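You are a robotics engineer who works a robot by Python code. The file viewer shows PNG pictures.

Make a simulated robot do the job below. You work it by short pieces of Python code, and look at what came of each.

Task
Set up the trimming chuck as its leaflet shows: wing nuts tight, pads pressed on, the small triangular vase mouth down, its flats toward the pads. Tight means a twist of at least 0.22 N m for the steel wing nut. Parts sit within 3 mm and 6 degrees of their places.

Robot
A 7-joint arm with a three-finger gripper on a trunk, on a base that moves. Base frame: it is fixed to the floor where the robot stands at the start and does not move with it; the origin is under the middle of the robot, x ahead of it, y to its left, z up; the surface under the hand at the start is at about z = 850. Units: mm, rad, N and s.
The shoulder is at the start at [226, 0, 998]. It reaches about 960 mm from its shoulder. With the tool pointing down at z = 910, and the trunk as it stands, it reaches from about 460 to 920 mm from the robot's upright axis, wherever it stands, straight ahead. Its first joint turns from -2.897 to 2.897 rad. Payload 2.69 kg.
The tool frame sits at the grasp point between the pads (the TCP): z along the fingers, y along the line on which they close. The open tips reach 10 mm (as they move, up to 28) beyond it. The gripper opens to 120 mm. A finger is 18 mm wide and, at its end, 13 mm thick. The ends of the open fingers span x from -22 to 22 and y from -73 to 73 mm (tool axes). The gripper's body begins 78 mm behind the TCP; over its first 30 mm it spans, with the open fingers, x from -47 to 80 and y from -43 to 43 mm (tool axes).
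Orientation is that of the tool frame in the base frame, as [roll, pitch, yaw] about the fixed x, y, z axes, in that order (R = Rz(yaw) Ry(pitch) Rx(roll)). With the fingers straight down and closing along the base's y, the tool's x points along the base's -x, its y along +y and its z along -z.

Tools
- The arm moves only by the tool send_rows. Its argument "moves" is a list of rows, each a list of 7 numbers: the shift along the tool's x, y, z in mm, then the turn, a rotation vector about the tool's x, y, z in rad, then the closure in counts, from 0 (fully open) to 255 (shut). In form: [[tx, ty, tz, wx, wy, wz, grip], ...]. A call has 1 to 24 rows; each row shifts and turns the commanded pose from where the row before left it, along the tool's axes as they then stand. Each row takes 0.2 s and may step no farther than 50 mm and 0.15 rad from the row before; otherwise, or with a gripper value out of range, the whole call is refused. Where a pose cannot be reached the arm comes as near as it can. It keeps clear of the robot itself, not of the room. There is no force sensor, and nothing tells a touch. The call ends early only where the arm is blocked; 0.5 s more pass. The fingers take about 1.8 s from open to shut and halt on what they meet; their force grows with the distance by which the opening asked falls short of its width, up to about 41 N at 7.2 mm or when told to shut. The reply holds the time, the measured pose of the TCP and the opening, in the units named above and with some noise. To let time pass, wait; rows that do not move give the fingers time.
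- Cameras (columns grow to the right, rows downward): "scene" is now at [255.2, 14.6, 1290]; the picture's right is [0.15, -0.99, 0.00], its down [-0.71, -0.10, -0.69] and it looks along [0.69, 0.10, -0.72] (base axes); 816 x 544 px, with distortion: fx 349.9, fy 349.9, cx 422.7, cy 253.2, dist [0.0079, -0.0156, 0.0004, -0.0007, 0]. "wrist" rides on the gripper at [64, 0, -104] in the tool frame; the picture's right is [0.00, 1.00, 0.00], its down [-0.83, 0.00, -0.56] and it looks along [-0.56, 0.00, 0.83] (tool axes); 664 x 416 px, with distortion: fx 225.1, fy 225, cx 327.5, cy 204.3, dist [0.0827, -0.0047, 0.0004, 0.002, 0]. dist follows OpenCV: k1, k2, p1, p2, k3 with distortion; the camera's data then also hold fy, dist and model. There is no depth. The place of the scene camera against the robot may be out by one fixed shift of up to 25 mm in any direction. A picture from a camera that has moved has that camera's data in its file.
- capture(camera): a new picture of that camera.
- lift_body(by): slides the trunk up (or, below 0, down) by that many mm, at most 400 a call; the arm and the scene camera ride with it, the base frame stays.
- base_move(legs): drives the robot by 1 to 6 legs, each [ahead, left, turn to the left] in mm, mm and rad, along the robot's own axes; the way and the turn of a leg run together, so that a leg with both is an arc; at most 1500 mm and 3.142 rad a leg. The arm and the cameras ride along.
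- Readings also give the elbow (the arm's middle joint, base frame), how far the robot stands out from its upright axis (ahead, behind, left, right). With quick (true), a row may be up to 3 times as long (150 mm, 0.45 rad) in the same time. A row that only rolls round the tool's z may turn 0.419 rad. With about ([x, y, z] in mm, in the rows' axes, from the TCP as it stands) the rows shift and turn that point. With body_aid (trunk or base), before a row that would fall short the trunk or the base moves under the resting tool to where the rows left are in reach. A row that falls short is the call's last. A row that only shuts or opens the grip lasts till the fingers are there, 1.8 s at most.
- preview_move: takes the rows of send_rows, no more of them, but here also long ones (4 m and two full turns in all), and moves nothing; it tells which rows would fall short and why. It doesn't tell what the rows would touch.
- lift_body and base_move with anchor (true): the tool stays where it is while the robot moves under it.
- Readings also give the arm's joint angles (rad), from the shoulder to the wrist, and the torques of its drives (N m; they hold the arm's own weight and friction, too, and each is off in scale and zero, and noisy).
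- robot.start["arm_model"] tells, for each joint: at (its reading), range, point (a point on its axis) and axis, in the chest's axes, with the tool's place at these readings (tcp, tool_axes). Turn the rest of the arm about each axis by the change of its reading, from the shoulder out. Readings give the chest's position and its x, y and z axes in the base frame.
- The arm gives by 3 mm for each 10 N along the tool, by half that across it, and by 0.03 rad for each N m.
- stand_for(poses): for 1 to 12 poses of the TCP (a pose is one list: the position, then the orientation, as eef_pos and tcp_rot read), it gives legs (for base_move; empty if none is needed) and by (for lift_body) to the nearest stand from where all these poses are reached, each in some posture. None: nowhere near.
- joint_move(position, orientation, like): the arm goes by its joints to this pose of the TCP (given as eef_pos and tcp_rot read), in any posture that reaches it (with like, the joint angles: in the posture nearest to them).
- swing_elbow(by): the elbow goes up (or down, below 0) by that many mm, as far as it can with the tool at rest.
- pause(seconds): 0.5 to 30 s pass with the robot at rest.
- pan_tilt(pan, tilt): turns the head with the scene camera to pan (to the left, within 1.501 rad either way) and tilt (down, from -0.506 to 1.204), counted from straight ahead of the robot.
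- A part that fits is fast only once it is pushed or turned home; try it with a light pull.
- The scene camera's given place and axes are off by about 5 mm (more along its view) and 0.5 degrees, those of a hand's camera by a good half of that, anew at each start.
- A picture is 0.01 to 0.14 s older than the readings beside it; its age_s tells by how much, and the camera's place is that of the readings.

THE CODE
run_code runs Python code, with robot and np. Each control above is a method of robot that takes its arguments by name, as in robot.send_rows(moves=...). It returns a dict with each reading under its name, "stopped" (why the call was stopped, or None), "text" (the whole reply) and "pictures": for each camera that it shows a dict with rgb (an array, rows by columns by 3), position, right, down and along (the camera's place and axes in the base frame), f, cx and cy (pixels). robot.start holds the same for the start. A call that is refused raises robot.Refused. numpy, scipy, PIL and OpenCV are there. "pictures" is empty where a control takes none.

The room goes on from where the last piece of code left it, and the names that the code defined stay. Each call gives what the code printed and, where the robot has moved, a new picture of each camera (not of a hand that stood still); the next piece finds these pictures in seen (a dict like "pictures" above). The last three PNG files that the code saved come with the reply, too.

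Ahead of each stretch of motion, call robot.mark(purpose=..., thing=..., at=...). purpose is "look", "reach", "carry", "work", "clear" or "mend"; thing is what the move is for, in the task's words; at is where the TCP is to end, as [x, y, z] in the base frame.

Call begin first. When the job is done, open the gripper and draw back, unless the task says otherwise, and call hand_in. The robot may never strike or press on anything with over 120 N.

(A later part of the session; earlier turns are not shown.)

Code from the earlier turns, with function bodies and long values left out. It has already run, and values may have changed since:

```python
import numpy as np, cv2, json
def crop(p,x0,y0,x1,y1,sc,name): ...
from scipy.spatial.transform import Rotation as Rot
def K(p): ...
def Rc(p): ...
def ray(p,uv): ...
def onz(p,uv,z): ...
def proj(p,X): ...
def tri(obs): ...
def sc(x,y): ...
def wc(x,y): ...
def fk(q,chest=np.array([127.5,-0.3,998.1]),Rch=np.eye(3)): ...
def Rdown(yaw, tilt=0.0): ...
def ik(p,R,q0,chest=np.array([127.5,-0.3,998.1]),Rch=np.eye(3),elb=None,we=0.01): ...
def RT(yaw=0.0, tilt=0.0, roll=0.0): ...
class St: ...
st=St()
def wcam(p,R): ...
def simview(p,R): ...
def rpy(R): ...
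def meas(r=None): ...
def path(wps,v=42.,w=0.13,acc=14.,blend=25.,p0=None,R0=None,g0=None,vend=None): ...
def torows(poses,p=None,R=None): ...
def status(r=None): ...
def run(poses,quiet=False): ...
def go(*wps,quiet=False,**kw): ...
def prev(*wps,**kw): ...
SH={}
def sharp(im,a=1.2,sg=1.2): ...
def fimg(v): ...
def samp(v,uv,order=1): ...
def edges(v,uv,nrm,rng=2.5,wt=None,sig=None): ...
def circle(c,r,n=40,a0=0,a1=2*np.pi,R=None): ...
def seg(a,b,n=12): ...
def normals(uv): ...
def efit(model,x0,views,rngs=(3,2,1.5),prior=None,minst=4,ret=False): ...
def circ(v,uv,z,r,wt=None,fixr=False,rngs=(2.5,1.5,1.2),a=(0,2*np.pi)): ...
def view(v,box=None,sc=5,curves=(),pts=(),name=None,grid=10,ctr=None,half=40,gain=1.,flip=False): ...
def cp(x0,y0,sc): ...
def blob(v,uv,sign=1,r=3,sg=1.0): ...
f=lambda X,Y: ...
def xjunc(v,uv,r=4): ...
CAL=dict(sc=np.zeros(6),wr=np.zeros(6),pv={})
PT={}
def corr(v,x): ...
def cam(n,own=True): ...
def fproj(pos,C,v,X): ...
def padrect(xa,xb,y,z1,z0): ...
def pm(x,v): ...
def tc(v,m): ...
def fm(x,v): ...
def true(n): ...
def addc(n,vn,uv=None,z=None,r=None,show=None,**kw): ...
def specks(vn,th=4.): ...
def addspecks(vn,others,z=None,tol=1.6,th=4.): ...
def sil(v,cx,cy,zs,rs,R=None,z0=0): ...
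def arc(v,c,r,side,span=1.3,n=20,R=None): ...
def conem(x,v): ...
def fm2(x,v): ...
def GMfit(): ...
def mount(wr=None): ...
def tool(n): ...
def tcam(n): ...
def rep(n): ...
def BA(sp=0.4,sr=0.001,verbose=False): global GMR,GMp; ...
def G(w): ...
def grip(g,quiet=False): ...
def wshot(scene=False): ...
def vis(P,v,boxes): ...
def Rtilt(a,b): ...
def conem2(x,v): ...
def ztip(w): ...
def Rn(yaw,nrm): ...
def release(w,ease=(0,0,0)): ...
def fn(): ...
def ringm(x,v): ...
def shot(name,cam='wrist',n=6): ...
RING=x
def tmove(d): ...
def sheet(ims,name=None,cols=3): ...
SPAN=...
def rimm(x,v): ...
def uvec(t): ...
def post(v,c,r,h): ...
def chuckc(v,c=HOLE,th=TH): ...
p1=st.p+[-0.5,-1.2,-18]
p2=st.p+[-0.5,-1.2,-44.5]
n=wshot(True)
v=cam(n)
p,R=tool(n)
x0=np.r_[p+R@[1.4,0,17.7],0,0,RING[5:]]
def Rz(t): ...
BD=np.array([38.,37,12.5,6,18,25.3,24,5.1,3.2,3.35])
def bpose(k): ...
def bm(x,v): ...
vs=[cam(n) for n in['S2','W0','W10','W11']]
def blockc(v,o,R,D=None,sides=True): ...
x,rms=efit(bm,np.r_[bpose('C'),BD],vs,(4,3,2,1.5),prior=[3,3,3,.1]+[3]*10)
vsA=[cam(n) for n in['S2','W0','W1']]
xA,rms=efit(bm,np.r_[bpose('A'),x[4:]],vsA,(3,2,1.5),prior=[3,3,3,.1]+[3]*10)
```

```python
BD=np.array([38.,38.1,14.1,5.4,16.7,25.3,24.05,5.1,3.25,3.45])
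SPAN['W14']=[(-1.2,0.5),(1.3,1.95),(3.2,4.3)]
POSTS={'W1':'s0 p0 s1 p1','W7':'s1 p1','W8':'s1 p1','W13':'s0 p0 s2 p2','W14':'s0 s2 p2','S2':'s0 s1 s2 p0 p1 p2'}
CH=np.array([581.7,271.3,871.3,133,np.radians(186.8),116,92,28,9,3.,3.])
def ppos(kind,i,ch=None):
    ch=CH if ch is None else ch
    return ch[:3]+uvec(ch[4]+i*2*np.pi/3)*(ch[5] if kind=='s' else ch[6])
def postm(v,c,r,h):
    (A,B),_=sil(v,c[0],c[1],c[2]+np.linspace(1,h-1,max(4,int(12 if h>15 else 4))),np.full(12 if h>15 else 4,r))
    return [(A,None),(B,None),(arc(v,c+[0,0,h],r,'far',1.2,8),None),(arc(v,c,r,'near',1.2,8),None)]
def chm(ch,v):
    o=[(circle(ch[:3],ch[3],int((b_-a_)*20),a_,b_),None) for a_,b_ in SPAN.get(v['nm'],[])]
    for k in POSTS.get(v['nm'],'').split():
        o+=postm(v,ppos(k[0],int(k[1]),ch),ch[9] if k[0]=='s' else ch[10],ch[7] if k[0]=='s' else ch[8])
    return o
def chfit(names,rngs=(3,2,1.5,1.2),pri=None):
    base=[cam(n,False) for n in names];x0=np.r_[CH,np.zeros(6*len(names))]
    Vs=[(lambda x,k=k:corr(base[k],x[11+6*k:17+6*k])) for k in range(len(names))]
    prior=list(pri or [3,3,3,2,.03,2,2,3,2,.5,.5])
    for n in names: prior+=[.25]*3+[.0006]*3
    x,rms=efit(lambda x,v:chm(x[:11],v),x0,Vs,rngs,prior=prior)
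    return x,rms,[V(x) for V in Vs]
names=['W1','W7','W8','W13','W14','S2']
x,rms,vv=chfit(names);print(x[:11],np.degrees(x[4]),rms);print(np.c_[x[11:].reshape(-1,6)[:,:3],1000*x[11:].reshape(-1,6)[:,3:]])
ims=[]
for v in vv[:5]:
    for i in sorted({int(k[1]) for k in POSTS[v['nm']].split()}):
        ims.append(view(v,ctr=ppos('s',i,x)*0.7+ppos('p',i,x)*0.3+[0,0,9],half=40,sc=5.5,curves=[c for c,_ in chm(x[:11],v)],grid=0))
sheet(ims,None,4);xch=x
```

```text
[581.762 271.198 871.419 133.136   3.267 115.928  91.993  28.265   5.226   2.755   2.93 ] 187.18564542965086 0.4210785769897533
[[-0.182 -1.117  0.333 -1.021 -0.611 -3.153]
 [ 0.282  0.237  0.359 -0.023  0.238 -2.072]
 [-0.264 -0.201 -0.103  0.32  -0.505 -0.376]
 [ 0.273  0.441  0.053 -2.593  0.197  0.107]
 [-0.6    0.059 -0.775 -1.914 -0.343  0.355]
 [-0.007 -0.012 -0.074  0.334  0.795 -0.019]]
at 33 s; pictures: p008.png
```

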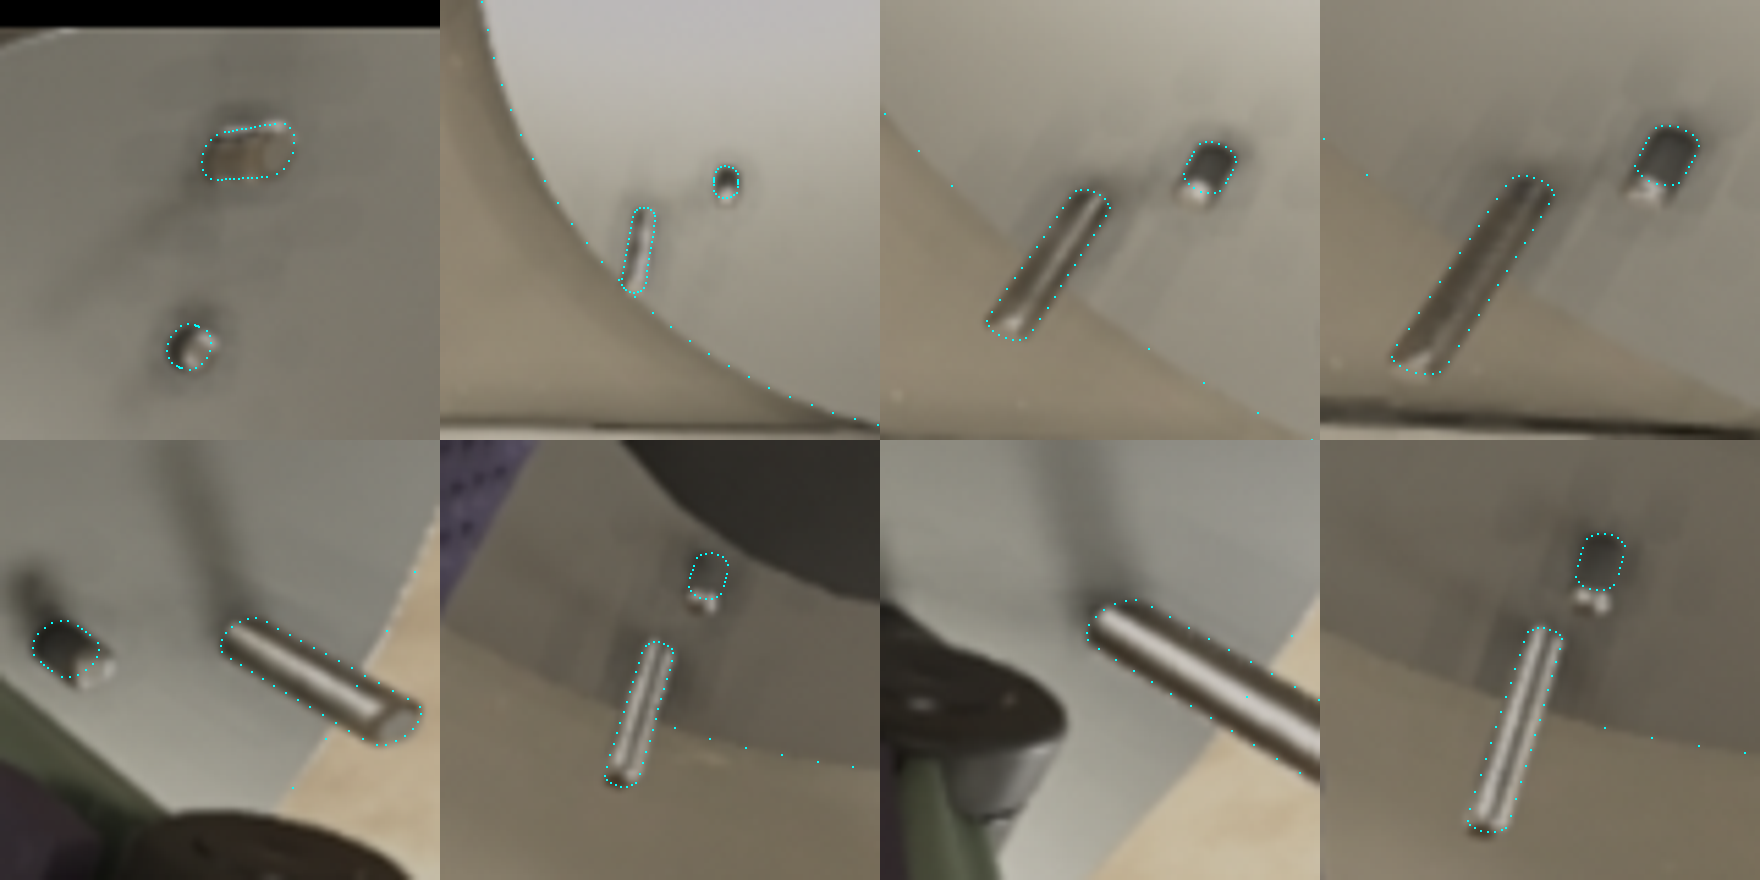

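```python
CH=np.array([581.76,271.2,871.4,133.1,np.radians(187.05),116,92,28.5,8.5,2.85,2.95])
def postm(v,c,r,h):
    m=12 if h>15 else 4
    (A,B),_=sil(v,c[0],c[1],c[2]+np.linspace(1,h-(1 if h>15 else 2.5),m),np.full(m,r))
    return [(A,None),(B,None),(arc(v,c,r,'near',1.2,8),None)]+([(arc(v,c+[0,0,h],r,'far',1.2,8),None)] if h>15 else [])
xB,rms=efit(lambda x,v:blockc(v,x[:3],Rz(x[3])),bpose('B'),[cam(n) for n in['S2','W0']],(3,2,1.5));print(xB,bpose('B'),rms)
ps,p=release(97,(0,0,0.5))
robot.mark(purpose='clear',thing='black ring mat',at=(p+[0,0,60]).tolist())
run(ps,True)
Rg=RT(xB[3]+np.pi);pg=np.r_[xB[:2],888.3];ph=pg+[0,0,42]
robot.mark(purpose='reach',thing='blue block',at=pg.tolist())
r=go((p+[0,0,70],None,G(95)),(ph+[0,60,35],Rg,G(50)),(ph,Rg,G(48)),blend=45)
n=wshot();v=cam(n)
def bfit(n,x0,fixz=True,sel=None,rngs=(3,2,1.5)):
    f=lambda x,v:[c for i,c in enumerate(blockc(v,x[:3],Rz(x[3]))) if sel is None or i in sel]
    x,rms=efit(f,x0,[cam(n)],rngs,prior=[9,9,.001 if fixz else 5,.2]);p,R=tool(n)
    print('block',x,'rms',round(rms,2),'in tool',(x[:3]-p)@R,'dir',R.T@uvec(x[3]));return x,[c for c,_ in f(x,cam(n))]
x,cv=bfit(n,xB,False)
sheet([view(v,(250,50,410,230),4,cv,gain=1.3,grid=20)])
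```

```text
[ 646.261 -122.615  873.663   -1.45 ] [ 646.218 -122.326  873.937   -1.452] 0.20484267929322222
t 37.3 pos [ 646.1 -124.6  930.6] err [-0.161 -1.985  0.3  ] roterr [-0.003  0.     0.002] w 48.2 stop None
  q [-0.745, 1.904, 1.349, 1.929, 1.18, 1.646, 0.213] tau [-0.28, 19.57, -13.28, -2.72, -0.19, -0.06, 0.13] chest z 1000.0
W15 tool [ 646.74 -123.18  930.04] tool-cmd [ 0.48 -0.57 -0.26] [-3.1 -0.7 -1.9] | read-tool [-0.6 -1.4  0.6]
block [ 646.195 -122.703  872.896   -1.454] rms 0.49 in tool [-0.723  0.509 57.144] dir [1.    0.003 0.003]
at 37 s; pictures: scene, wrist, p009.png
```

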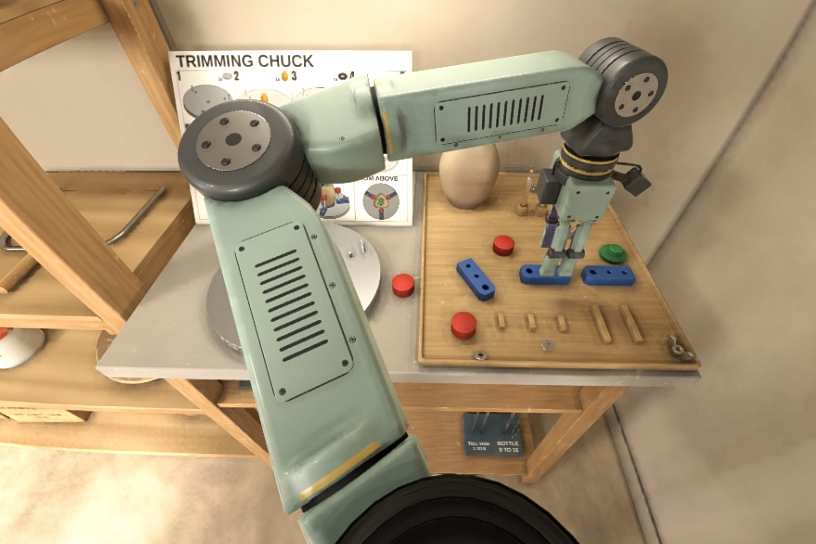

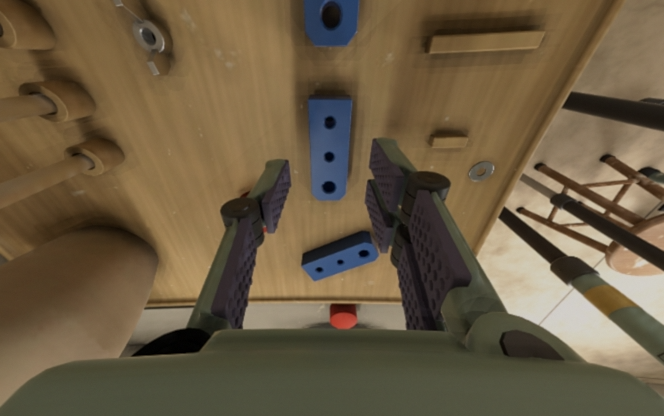

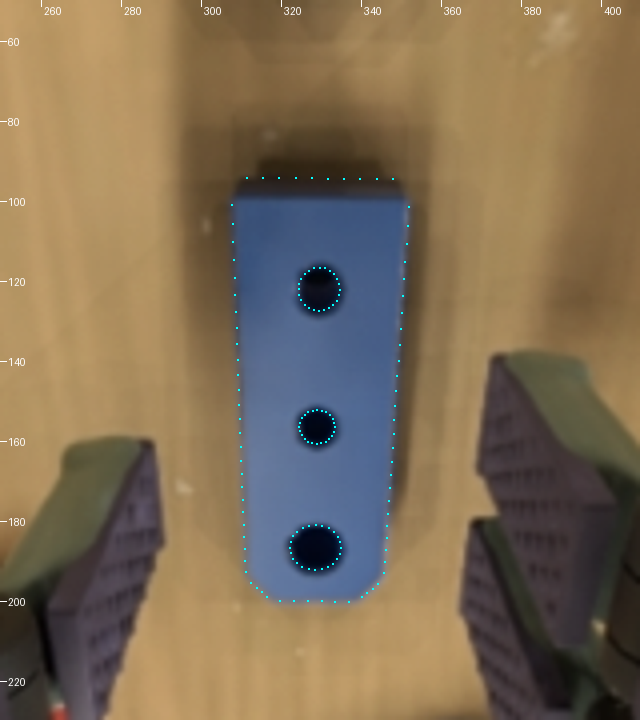

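```python
def binhand(n,x0T=None,Rb=None):
    """block's pose in the tool frame from holes and top outline"""
    t=tcam(n)
    def f(x,v):
        R=Rb@Rot.from_rotvec(x[3:6]).as_matrix();c=blockc(v,x[:3],R,sides=False)
        return [c[i] for i in (0,2,3,4,6,7,8)]+[(c[1][0][:7],None),(c[5][0][-7:],None),(c[1][0][-5:],None),(c[5][0][:5],None)]
    x,rms=efit(f,np.r_[x0T,0,0,0],[t],(3,2,1.5),prior=[5,5,.15,.0005,.0005,.2])
    R=Rb@Rot.from_rotvec(x[3:6]).as_matrix();print('in hand',x[:3],x[3:]*1000,'rms',round(rms,2))
    return x[:3],R,view(t,(270,70,390,220),4,[c for c,_ in f(x,t)],gain=1.3,grid=20)
def grab_block(x,n):
    p,R=tool(n);oT=(x[:3]-p)@R
    go((tmove([oT[0],oT[1],0])+[0,0,888.3-p[2]],None,G(40)),v=18,acc=8,quiet=True)
    r=grip(G(19));m=wshot();p,R=tool(m);assert 24<r['gripper_width']<30
    return binhand(m,(np.r_[x[:2],873.7]-p)@R,R.T@Rz(x[3]))
def block_target(i,oT,RbT,h):
    """tool pose that holds the block's underside h above the plate at place i"""
    Rw=Rz(CH[4]+i*2*np.pi/3)@RbT.T;return ppos('p',i)+[0,0,BD[4]+h]-Rw@oT,Rw
oT,RbT,im=grab_block(x,n)
ph,Rh=block_target(1,oT,RbT,34)
robot.mark(purpose='carry',thing='blue block',at=(ph-[0,0,34]).tolist())
r=go((st.p+[0,0,75],None),(ph+[0,0,45],Rh),(ph,Rh,None,14),blend=28)
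n=wshot(True);v=cam(n);vS=cam('S'+n[1:])
p,R=tool(n);cv=[c for c,_ in blockc(vS,p+R@oT,R@RbT)]+post(vS,ppos('s',1),3,29)
sheet([im,view(vS,ctr=ppos('s',1)+[0,0,25],half=40,sc=7.5,curves=cv)],None,2)
```

```text
t 39.9 pos [ 644.4 -122.4  889.5] err [-1.269 -0.441  0.943] roterr [-0.003  0.    -0.   ] w 28.2 stop None
  q [-0.752, 1.857, 1.419, 1.981, 1.248, 1.588, 0.197] tau [-0.01, 20.11, -12.76, -2.49, -0.07, 0.0, 0.09] chest z 1000.0
W16 tool [ 645.27 -122.19  889.54] tool-cmd [-0.4  -0.23  0.98] [-3.1 -1.3 -1.4] | read-tool [-0.9 -0.2 -0. ]
in hand [ 0.665  0.091 16.023] [ 0.014 -0.129  5.024] rms 0.74
t 43.3 pos [637.  198.  938.6] err [ 0.177 -0.391  0.479] roterr [-0.004  0.004  0.002] w 28.2 stop None
  q [-1.431, 1.852, 1.314, 1.852, 1.222, 1.724, 0.44] tau [-0.47, 21.14, -13.7, -2.38, 0.0, -0.04, 0.05] chest z 996.7
W17 tool [636.31 199.03 938.3 ] tool-cmd [-0.51  0.64  0.18] [-4.8  2.4  0.6] | read-tool [ 0.7 -1.   0.3]
at 43 s; pictures: scene, wrist, p010.png
```

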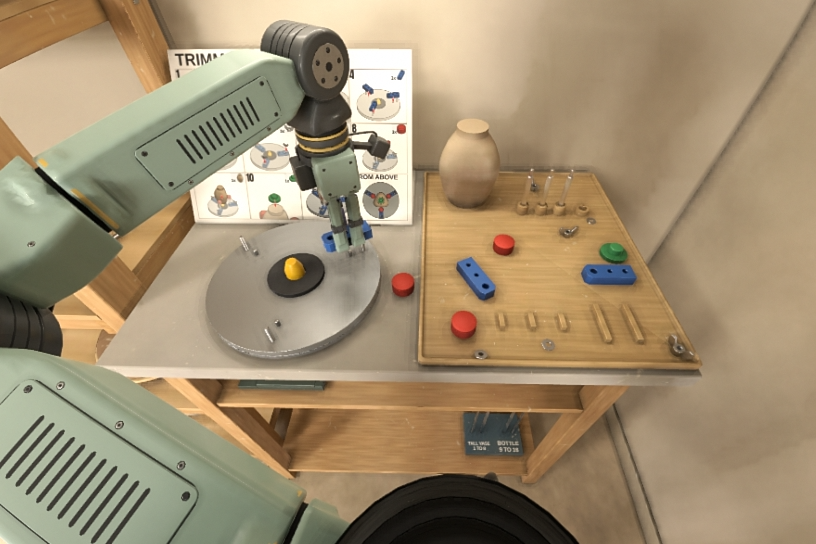

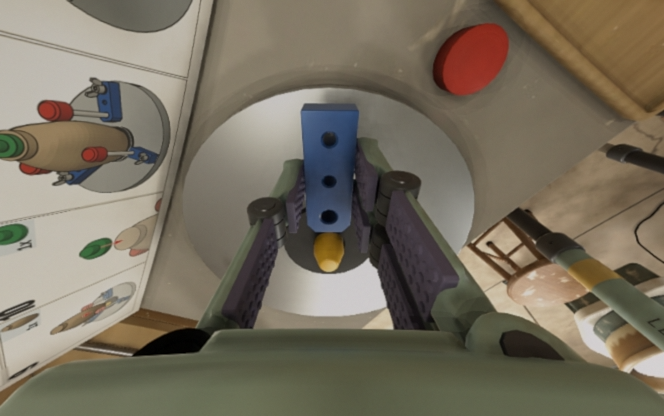

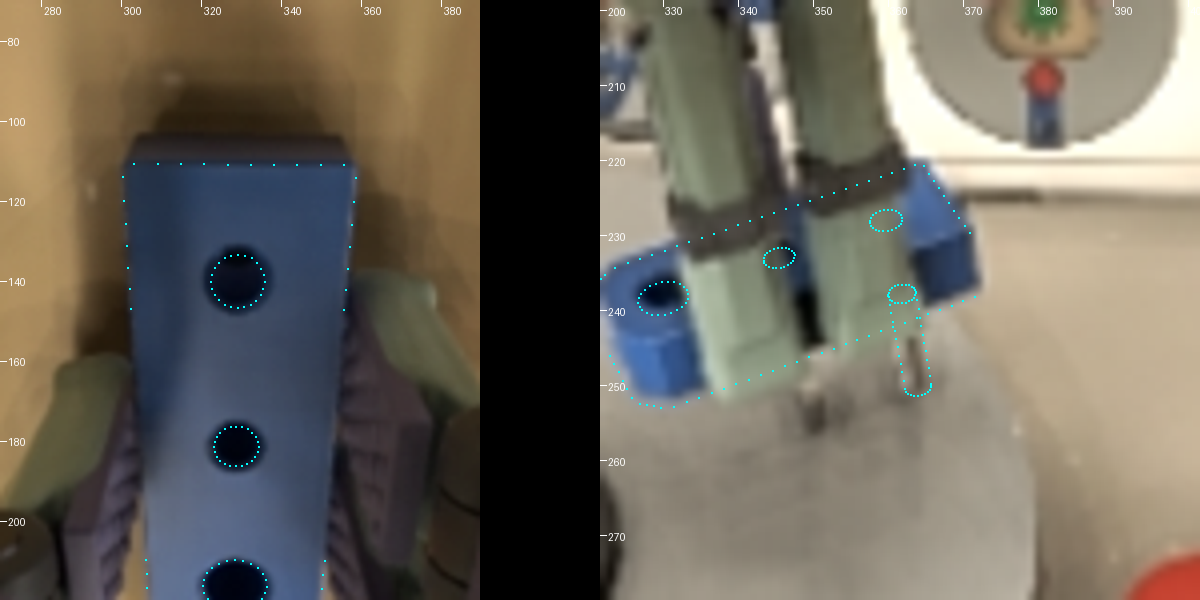

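```python
def box(xa,xb,ya,yb,za,zb): return np.array([[x,y,z] for x in(xa,xb) for y in(ya,yb) for z in(za,zb)],float)
def gmask(n,extra=(),dil=3):
    t=tcam(n);w=SH[n]['read']['gripper_width'];zt=ztip(w);m=np.zeros(t['rgb'].shape[:2],np.uint8);hs=[]
    for sg,xs in((-1,[(-10,10)]),(1,[(4,23),(-23,-4)])):
        for xa,xb in xs:
            y=sg*w/2;hs.append(box(xa,xb,y,y+sg*14,zt-50,zt));k=box(xa-1,xb+1,y+sg*2,y+sg*22,zt-65,zt-45);hs.append(k)
            hs.append(np.vstack([k,box(xa,xb,sg*17,sg*40,-84,-76)]))
    for P in hs+list(extra): cv2.fillConvexPoly(m,cv2.convexHull(np.clip(proj(t,P),-2000,2000).astype(np.int32)),1)
    m[326:]=1
    return cv2.dilate(m,np.ones((2*dil+1,2*dil+1),np.uint8))>0
def runs(ok,minlen=4):
    o=[];i=0
    while i<len(ok):
        if ok[i]:
            j=i
            while j<len(ok) and ok[j]: j+=1
            if j-i>=minlen: o.append(slice(i,j))
            i=j
        else: i+=1
    return o
def free(v,P,m):
    c=(P-v['position'])@Rc(v);uv=proj(v,P);H,W_=m.shape
    ok=(c[:,2]>5)&(np.hypot(c[:,0],c[:,1])<1.9*c[:,2])&(uv[:,0]>3)&(uv[:,0]<W_-4)&(uv[:,1]>3)&(uv[:,1]<H-4)
    i=np.clip(np.nan_to_num(uv),0,[W_-1,H-1]).astype(int);return ok&~m[i[:,1],i[:,0]]
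OCC=[]   # hulls of things on the chuck (world)
LM={}    # further landmarks: name -> function(v) giving curves
LM['cone']=lambda v:[circle(CH[:3]+[0,0,32.5],8,20)]
def locate(n,extra=(),use=None,sp=0.8,sr=0.002,show=True,posts=''):
    CAL['pv'].pop(n,None);v=cam(n);m=gmask(n,extra);m2=m.copy().astype(np.uint8)
    for P in OCC:
        c=(P-v['position'])@Rc(v)
        if (c[:,2]>5).all(): cv2.fillConvexPoly(m2,cv2.convexHull(np.clip(proj(v,P),-2000,2000).astype(np.int32)),1)
    m2=cv2.dilate(m2,np.ones((3,3),np.uint8))>0
    P=circle(CH[:3],CH[3],200);cs=[P[s_] for s_ in runs(free(v,P,m2))]
    ex=[c for k in (LM if use is None else use) for c in LM[k](v)]
    for k in posts.split(): ex+=[c for c,_ in postm(v,ppos(k[0],int(k[1])),CH[9] if k[0]=='s' else CH[10],CH[7] if k[0]=='s' else CH[8])]
    for P in ex: cs+=[P[s_] for s_ in runs(free(v,P,m),3)]
    x,rms=efit(lambda x,vv:[(c,None) for c in cs],np.zeros(6),[lambda x:corr(v,x)],(4,2.5,1.5,1.2),prior=[sp/2]*3+[sr/2]*3)
    p0=tool(n)[0];CAL['pv'][n]=x;print('locate',n,x[:3].round(2),(x[3:]*1000).round(1),'rms',round(rms,2),'tool shift',(tool(n)[0]-p0).round(2));rep(n)
    return cs
def binhand(n,x0T,Rb):
    t=tcam(n)
    def f(x,v):
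        R=Rb@Rot.from_rotvec(x[3:6]).as_matrix();D=BD.copy();D[7:]=x[6:9];c=blockc(v,x[:3],R,D,sides=False)
        return [c[i] for i in (0,2,3,4,6,7,8)]+[(c[1][0][:7],None),(c[5][0][-7:],None),(c[1][0][-5:],None),(c[5][0][:5],None)]
    x,rms=efit(f,np.r_[x0T,0,0,0,BD[7:]],[t],(3,2,1.5),prior=[5,5,.15,.0005,.0005,.2,1,1,1])
    R=Rb@Rot.from_rotvec(x[3:6]).as_matrix();print('in hand',x[:3],x[3:6]*1000,x[6:],'rms',round(rms,2))
    return x[:3],R,view(t,(280,90,380,245),4,[c for c,_ in f(x,t)],gain=1.3,grid=20)
def bhull(oT,RbT): return oT+box(-39,39,-15,15,-17,0)@RbT.T
def berr(n,i,oT,RbT):
    p,R=tool(n);o=p+R@oT;Rb=R@RbT;es=ppos('s',i)-(o+Rb@[24,0,-BD[4]]);ep=ppos('p',i)-(o+Rb@[0,0,-BD[4]])
    dR=Rot.from_matrix(Rz(CH[4]+i*2*np.pi/3)@Rb.T).as_rotvec();print('to stud',es,'to pin',ep,'dR',dR*1000);return es,ep,dR
binhand('W16',oT,RbT);oT,RbT,im=binhand('W17',oT,RbT)
berr('W17',1,oT,RbT)
cs=locate('W17',[bhull(oT,RbT)]);berr('W17',1,oT,RbT)
sheet([view(cam('W17'),(170,70,490,330),3.5,cs,grid=0),im],None,2)
```

```text
in hand [ 0.669  0.088 15.965] [ 0.011 -0.007  0.293] [5.349 4.015 4.387] rms 0.36
in hand [ 0.868  0.101 15.528] [0.007 0.239 3.539] [5.55  4.104 4.361] rms 0.32
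to stud [  0.403  -0.383 -34.726] to pin [  0.483  -0.323 -34.675] dR [ 4.641 -2.595 -4.17 ]
locate W17 [-0.47  0.04 -0.26] [-0.1 -0.   0.3] rms 0.29 tool shift [0.44 0.21 0.24]
W17 tool [636.75 199.24 938.54] tool-cmd [-0.08  0.85  0.42] [-4.8  2.6  0.3] | read-tool [ 0.3 -1.2  0.1]
to stud [ -0.024  -0.59  -34.966] to pin [  0.051  -0.534 -34.918] dR [ 4.623 -2.786 -3.887]
at 43 s; pictures: p011.png
```

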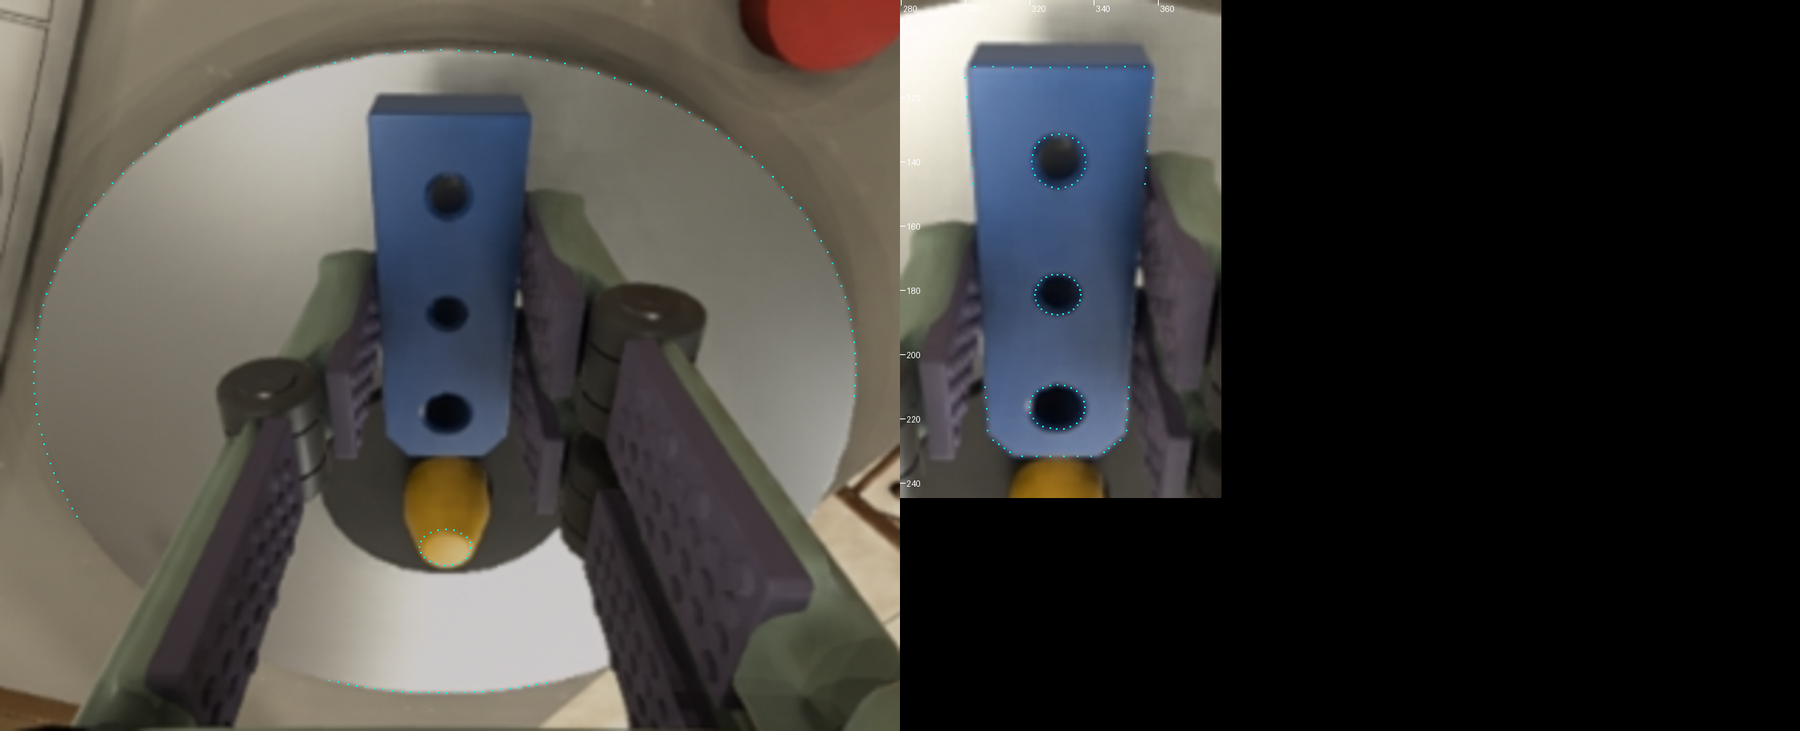

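```python
def rotabout(dR,c):
    Q=Rot.from_rotvec(dR).as_matrix();return c+Q@(st.p-c),Q@st.R
es,ep,dR=berr('W17',1,oT,RbT);p,R=tool('W17');c=p+R@(oT+RbT@[24,0,-BD[4]])
p1,R1=rotabout(dR,c);p1=p1+es*[1,1,0]
r=go((p1+[0,0,-3],R1,None,4),(p1+[0,0,es[2]+22],R1,None,4),acc=5,blend=1)
n=wshot();oT2,RbT2,im=binhand(n,oT,RbT);locate(n,[bhull(oT,RbT)]);berr(n,1,oT2,RbT2);sheet([im])
```

```text
to stud [ -0.024  -0.59  -34.966] to pin [  0.051  -0.534 -34.918] dR [ 4.623 -2.786 -3.887]
t 44.3 pos [636.4 198.  924.4] err [-0.385  0.289 -0.801] roterr [ 0.002 -0.002 -0.005] w 28.2 stop None
  q [-1.436, 1.838, 1.33, 1.88, 1.248, 1.703, 0.436] tau [-0.28, 20.65, -13.56, -2.14, -0.17, -0.06, 0.1] chest z 996.7
W18 tool [637.07 197.73 925.47] tool-cmd [0.28 0.02 0.27] [ 1.8 -2.6 -4.3] | read-tool [-0.7  0.3 -1.1]
in hand [ 0.896  0.095 15.471] [ 0.005  0.195 -0.386] [5.679 4.203 4.361] rms 0.33
locate W18 [-0.04  1.38  0.09] [0.9 0.3 0.2] rms 0.29 tool shift [-0.67  0.89  0.64]
W18 tool [636.4  198.62 926.11] tool-cmd [-0.38  0.91  0.9 ] [ 0.9 -2.9 -4.3] | read-tool [-0.  -0.6 -1.7]
to stud [  0.212  -0.148 -22.502] to pin [  0.115  -0.221 -22.536] dR [-5.845  5.404  5.03 ]
at 44 s; pictures: scene, wrist, p012.png
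```

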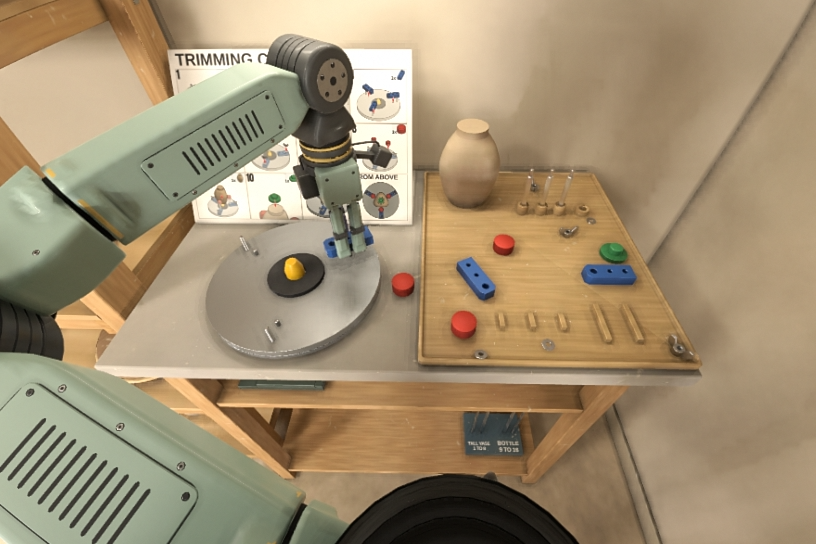

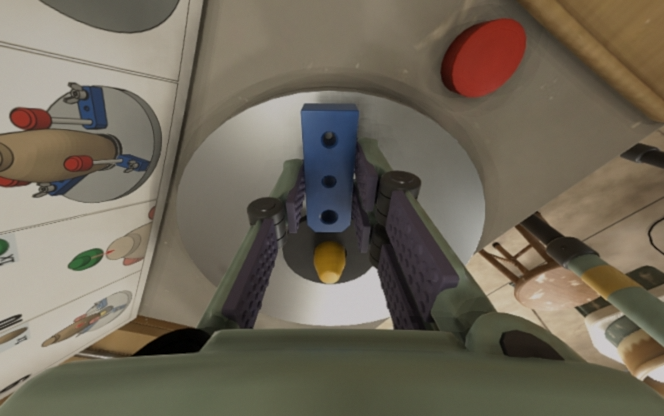

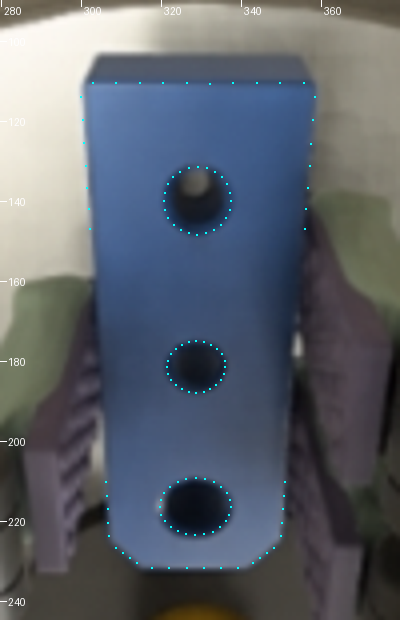

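```python
r=go((st.p+[0,0,-11],None,None,8),(st.p+[0,0,-25.5],None,None,4),acc=5,blend=1)
n=wshot(True);oT2,RbT2,im=binhand(n,oT,RbT);locate(n,[bhull(oT,RbT)]);berr(n,1,oT2,RbT2)
sheet([im,view(cam('S'+n[1:]),ctr=ppos('p',1)+[0,0,10],half=40,sc=7.5)])
```

```text
t 45.7 pos [636.4 198.8 903.9] err [-0.385  1.089  4.199] roterr [ 0.001 -0.005 -0.005] w 28.2 stop None
  q [-1.44, 1.808, 1.367, 1.906, 1.285, 1.674, 0.429] tau [1.54, 17.92, -10.63, -1.36, -0.46, -1.07, 0.15] chest z 997.0
W19 tool [636.88 198.28 902.65] tool-cmd [0.1  0.57 2.95] [-0.  -3.3 -5.2] | read-tool [-0.5  0.5  1.3]
in hand [ 0.829  0.083 15.466] [-0.008  0.081  0.474] [5.715 4.164 3.084] rms 0.46
locate W19 [ 0.19  1.53 -0.62] [ 0.9 -0.3 -0.4] rms 0.32 tool shift [-0.64  0.58  1.31]
W19 tool [636.24 198.85 903.96] tool-cmd [-0.54  1.14  4.26] [-0.5 -4.1 -5. ] | read-tool [ 0.2 -0.1 -0.1]
to stud [ 0.354 -0.399 -0.408] to pin [ 0.26  -0.47  -0.395] dR [-4.386  6.765  4.888]
at 46 s; pictures: scene, wrist, p013.png
```

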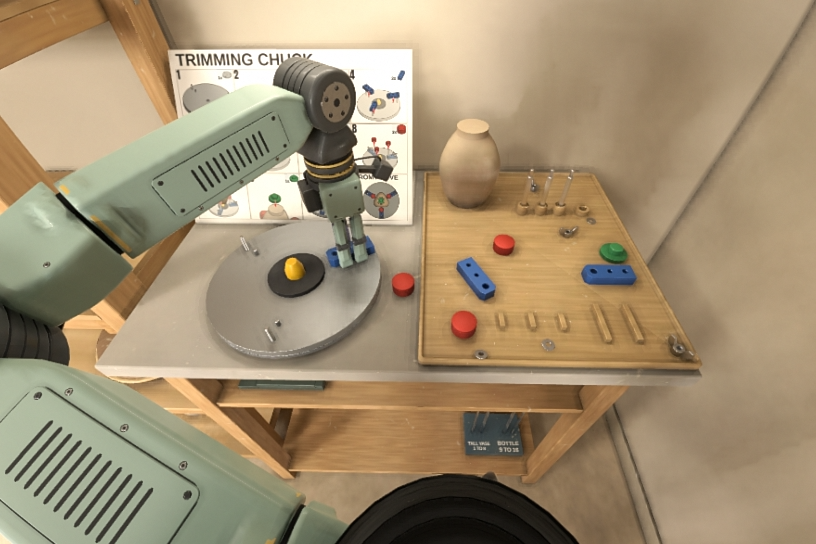

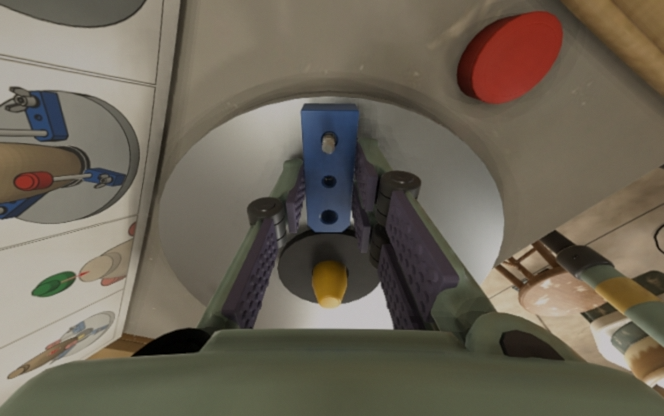

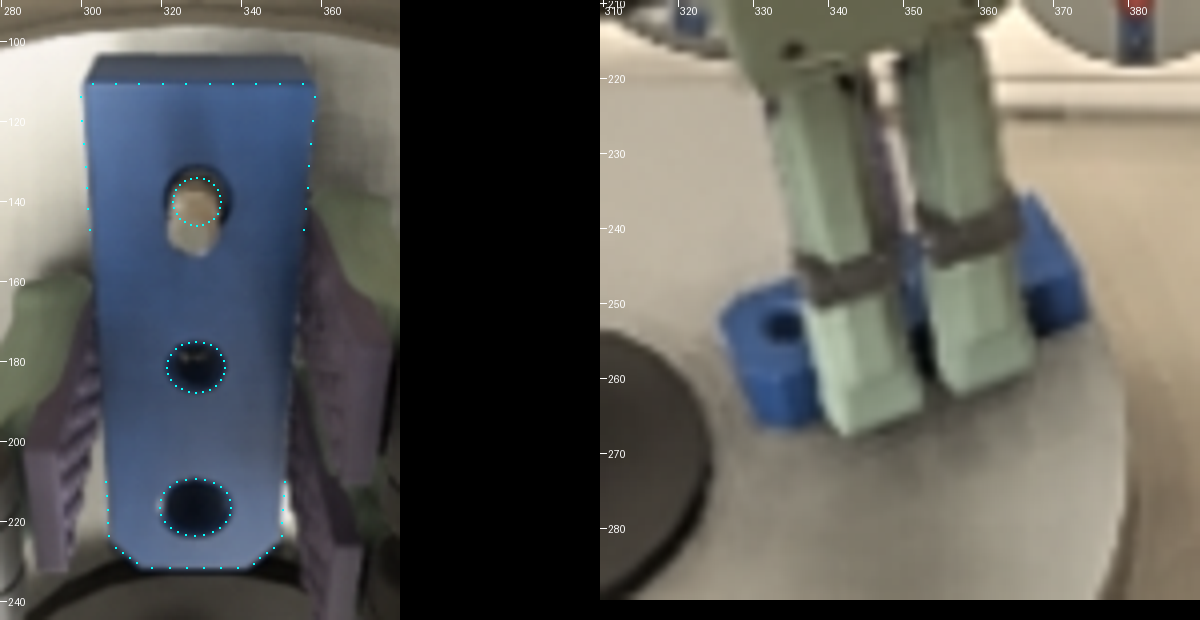

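```python
def bw(i): return ppos('p',i)+[0,0,BD[4]],Rz(CH[4]+i*2*np.pi/3)
def addblock(i):
    o,R=bw(i);OCC.append(o+box(-38.5,38.5,-14.5,14.5,-17,0)@R.T)
addblock(1)
ps,p=release(40,(0,0,3.5))
robot.mark(purpose='clear',thing='blue block',at=(p+[0,0,60]).tolist());run(ps,True)
xC=np.r_[658.4,-223.6,873.7,-1.450]
Rg=RT(xC[3]+np.pi);pg=np.r_[xC[:2],888.3];ph=pg+[0,0,42]
robot.mark(purpose='reach',thing='blue block',at=pg.tolist())
r=go((p+[0,0,62],None),(ph+[0,30,40],Rg,G(42)),(ph,Rg),blend=40)
n=wshot();v=cam(n);x,cv=bfit(n,xC,False)
sheet([view(v,(200,50,410,230),4,cv,gain=1.3,grid=20)])
```

```text
t 50.1 pos [ 657.4 -225.3  931.6] err [-1.  -1.7  1.3] roterr [-0.004  0.002  0.005] w 41.9 stop None
  q [-0.459, 1.941, 1.438, 1.752, 1.178, 1.623, 0.115] tau [-0.31, 22.07, -13.4, -2.75, -0.07, -0.02, 0.09] chest z 997.0
W20 tool [ 659.07 -223.97  931.4 ] tool-cmd [ 0.67 -0.37  1.1 ] [-2.7  3.5  2.2] | read-tool [-1.7 -1.3  0.2]
block [ 659.049 -223.353  873.074   -1.453] rms 0.57 in tool [-0.748 -0.281 58.328] dir [1.    0.005 0.002]
at 50 s; pictures: scene, wrist, p014.png
```

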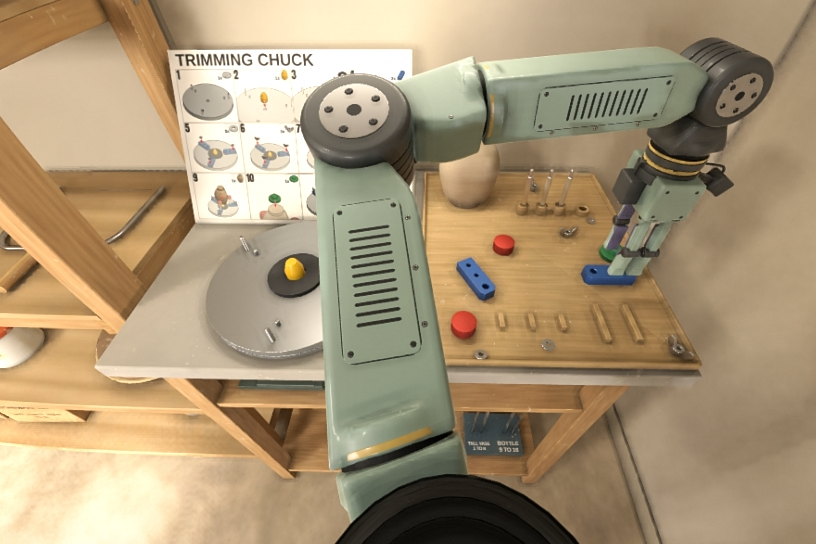

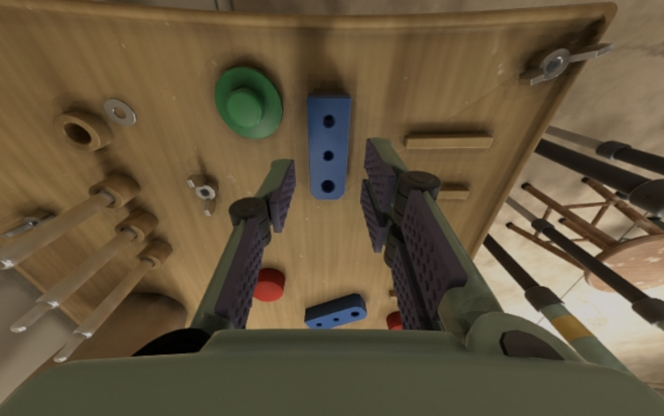

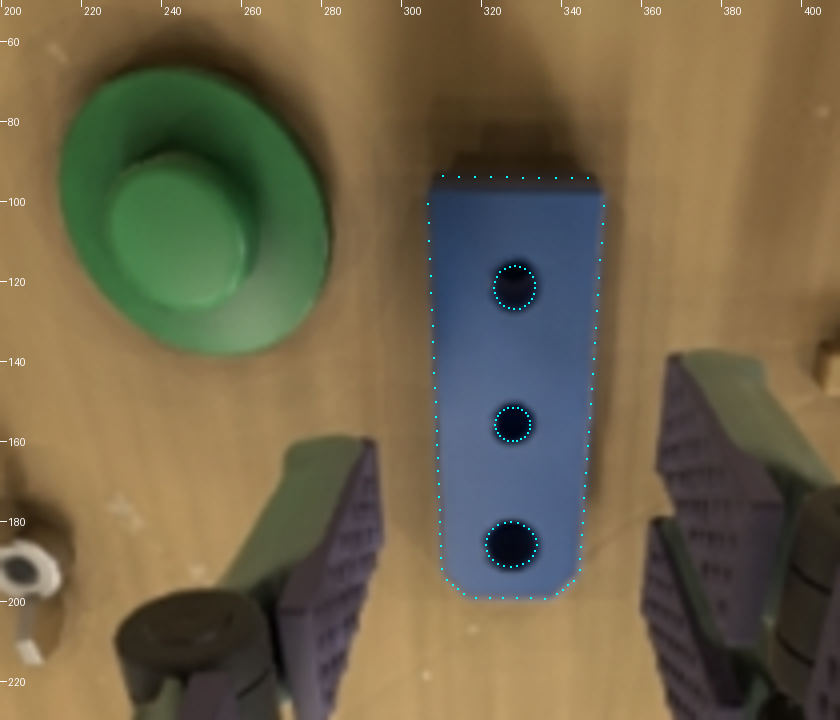

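```python
def grab_block(x,n):
    p,R=tool(n);oT=(x[:3]-p)@R
    go((tmove([oT[0]-0.5,oT[1],0])+[0,0,888.3-p[2]],None,G(37.5)),v=18,acc=8,quiet=True)
    r=grip(G(19));m=wshot();p,R=tool(m);assert 24<r['gripper_width']<30
    return binhand(m,(np.r_[x[:2],873.7]-p)@R,R.T@Rz(x[3]))
oT,RbT,im0=grab_block(x,n)
ph,Rh=block_target(0,oT,RbT,34)
robot.mark(purpose='carry',thing='blue block',at=(ph-[0,0,34]).tolist())
wps=[(st.p+[0,0,75],None),(ph+[0,0,45],Rh),(ph,Rh,None,14)]
prev(*wps,blend=28)
r=go(*wps,blend=28)
n=wshot(True);oT,RbT,im=binhand(n,oT,RbT);cs=locate(n,[bhull(oT,RbT)]);es,ep,dR=berr(n,0,oT,RbT)
vS=cam('S'+n[1:]);p,R=tool(n);cv=[c for c,_ in blockc(vS,p+R@oT,R@RbT)]+post(vS,ppos('s',0),3,29)
sheet([view(cam(n),(170,70,490,330),2.4,cs,grid=0),view(vS,ctr=ppos('s',0)+[0,0,25],half=40,sc=7.5,curves=cv)],None,2)
```

```text
t 52.5 pos [ 658.4 -222.3  887.5] err [-0.128  0.028  0.304] roterr [-0.007  0.003 -0.003] w 27.9 stop None
  q [-0.468, 1.89, 1.496, 1.805, 1.239, 1.562, 0.105] tau [-0.07, 22.4, -13.35, -2.54, -0.11, 0.02, 0.09] chest z 997.0
W21 tool [ 658.35 -221.53  887.18] tool-cmd [-0.18  0.8  -0.01] [-4.7  4.  -3.1] | read-tool [ 0.1 -0.8  0.3]
in hand [ 1.995  0.182 13.941] [ 0.002 -0.168  4.839] [5.517 4.018 4.301] rms 0.41
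20 rows every row is in reach
t 57.0 pos [493.9 259.  934.5] err [ 1.379 -0.906 -1.532] roterr [-0.002 -0.003 -0.   ] w 27.9 stop None
  q [-1.871, 1.768, 1.182, 2.131, 1.19, 1.787, 2.684] tau [-0.33, 18.93, -12.08, -2.7, 0.04, 0.24, 0.15] chest z 997.3
W22 tool [492.38 259.88 933.79] tool-cmd [-0.14 -0.03 -2.24] [ 0.6  0.1 -0.8] | read-tool [ 1.5 -0.9  0.7]
in hand [ 1.894  0.05  14.462] [-0.024 -0.002 -4.592] [5.302 4.143 3.261] rms 0.64
locate W22 [0.06 4.84 0.07] [14.2 -6.4 -0.9] rms 0.71 tool shift [ 2.7  -0.38  1.75]
W22 tool [495.08 259.5  935.54] tool-cmd [ 2.56 -0.41 -0.49] [-6.9 13.5 -3.5] | read-tool [-1.2 -0.5 -1. ]
to stud [ -2.227   0.54  -33.357] to pin [ -2.248   0.734 -33.015] dR [  6.9   -13.539   8.093]
at 57 s; pictures: scene, wrist, p015.png
```

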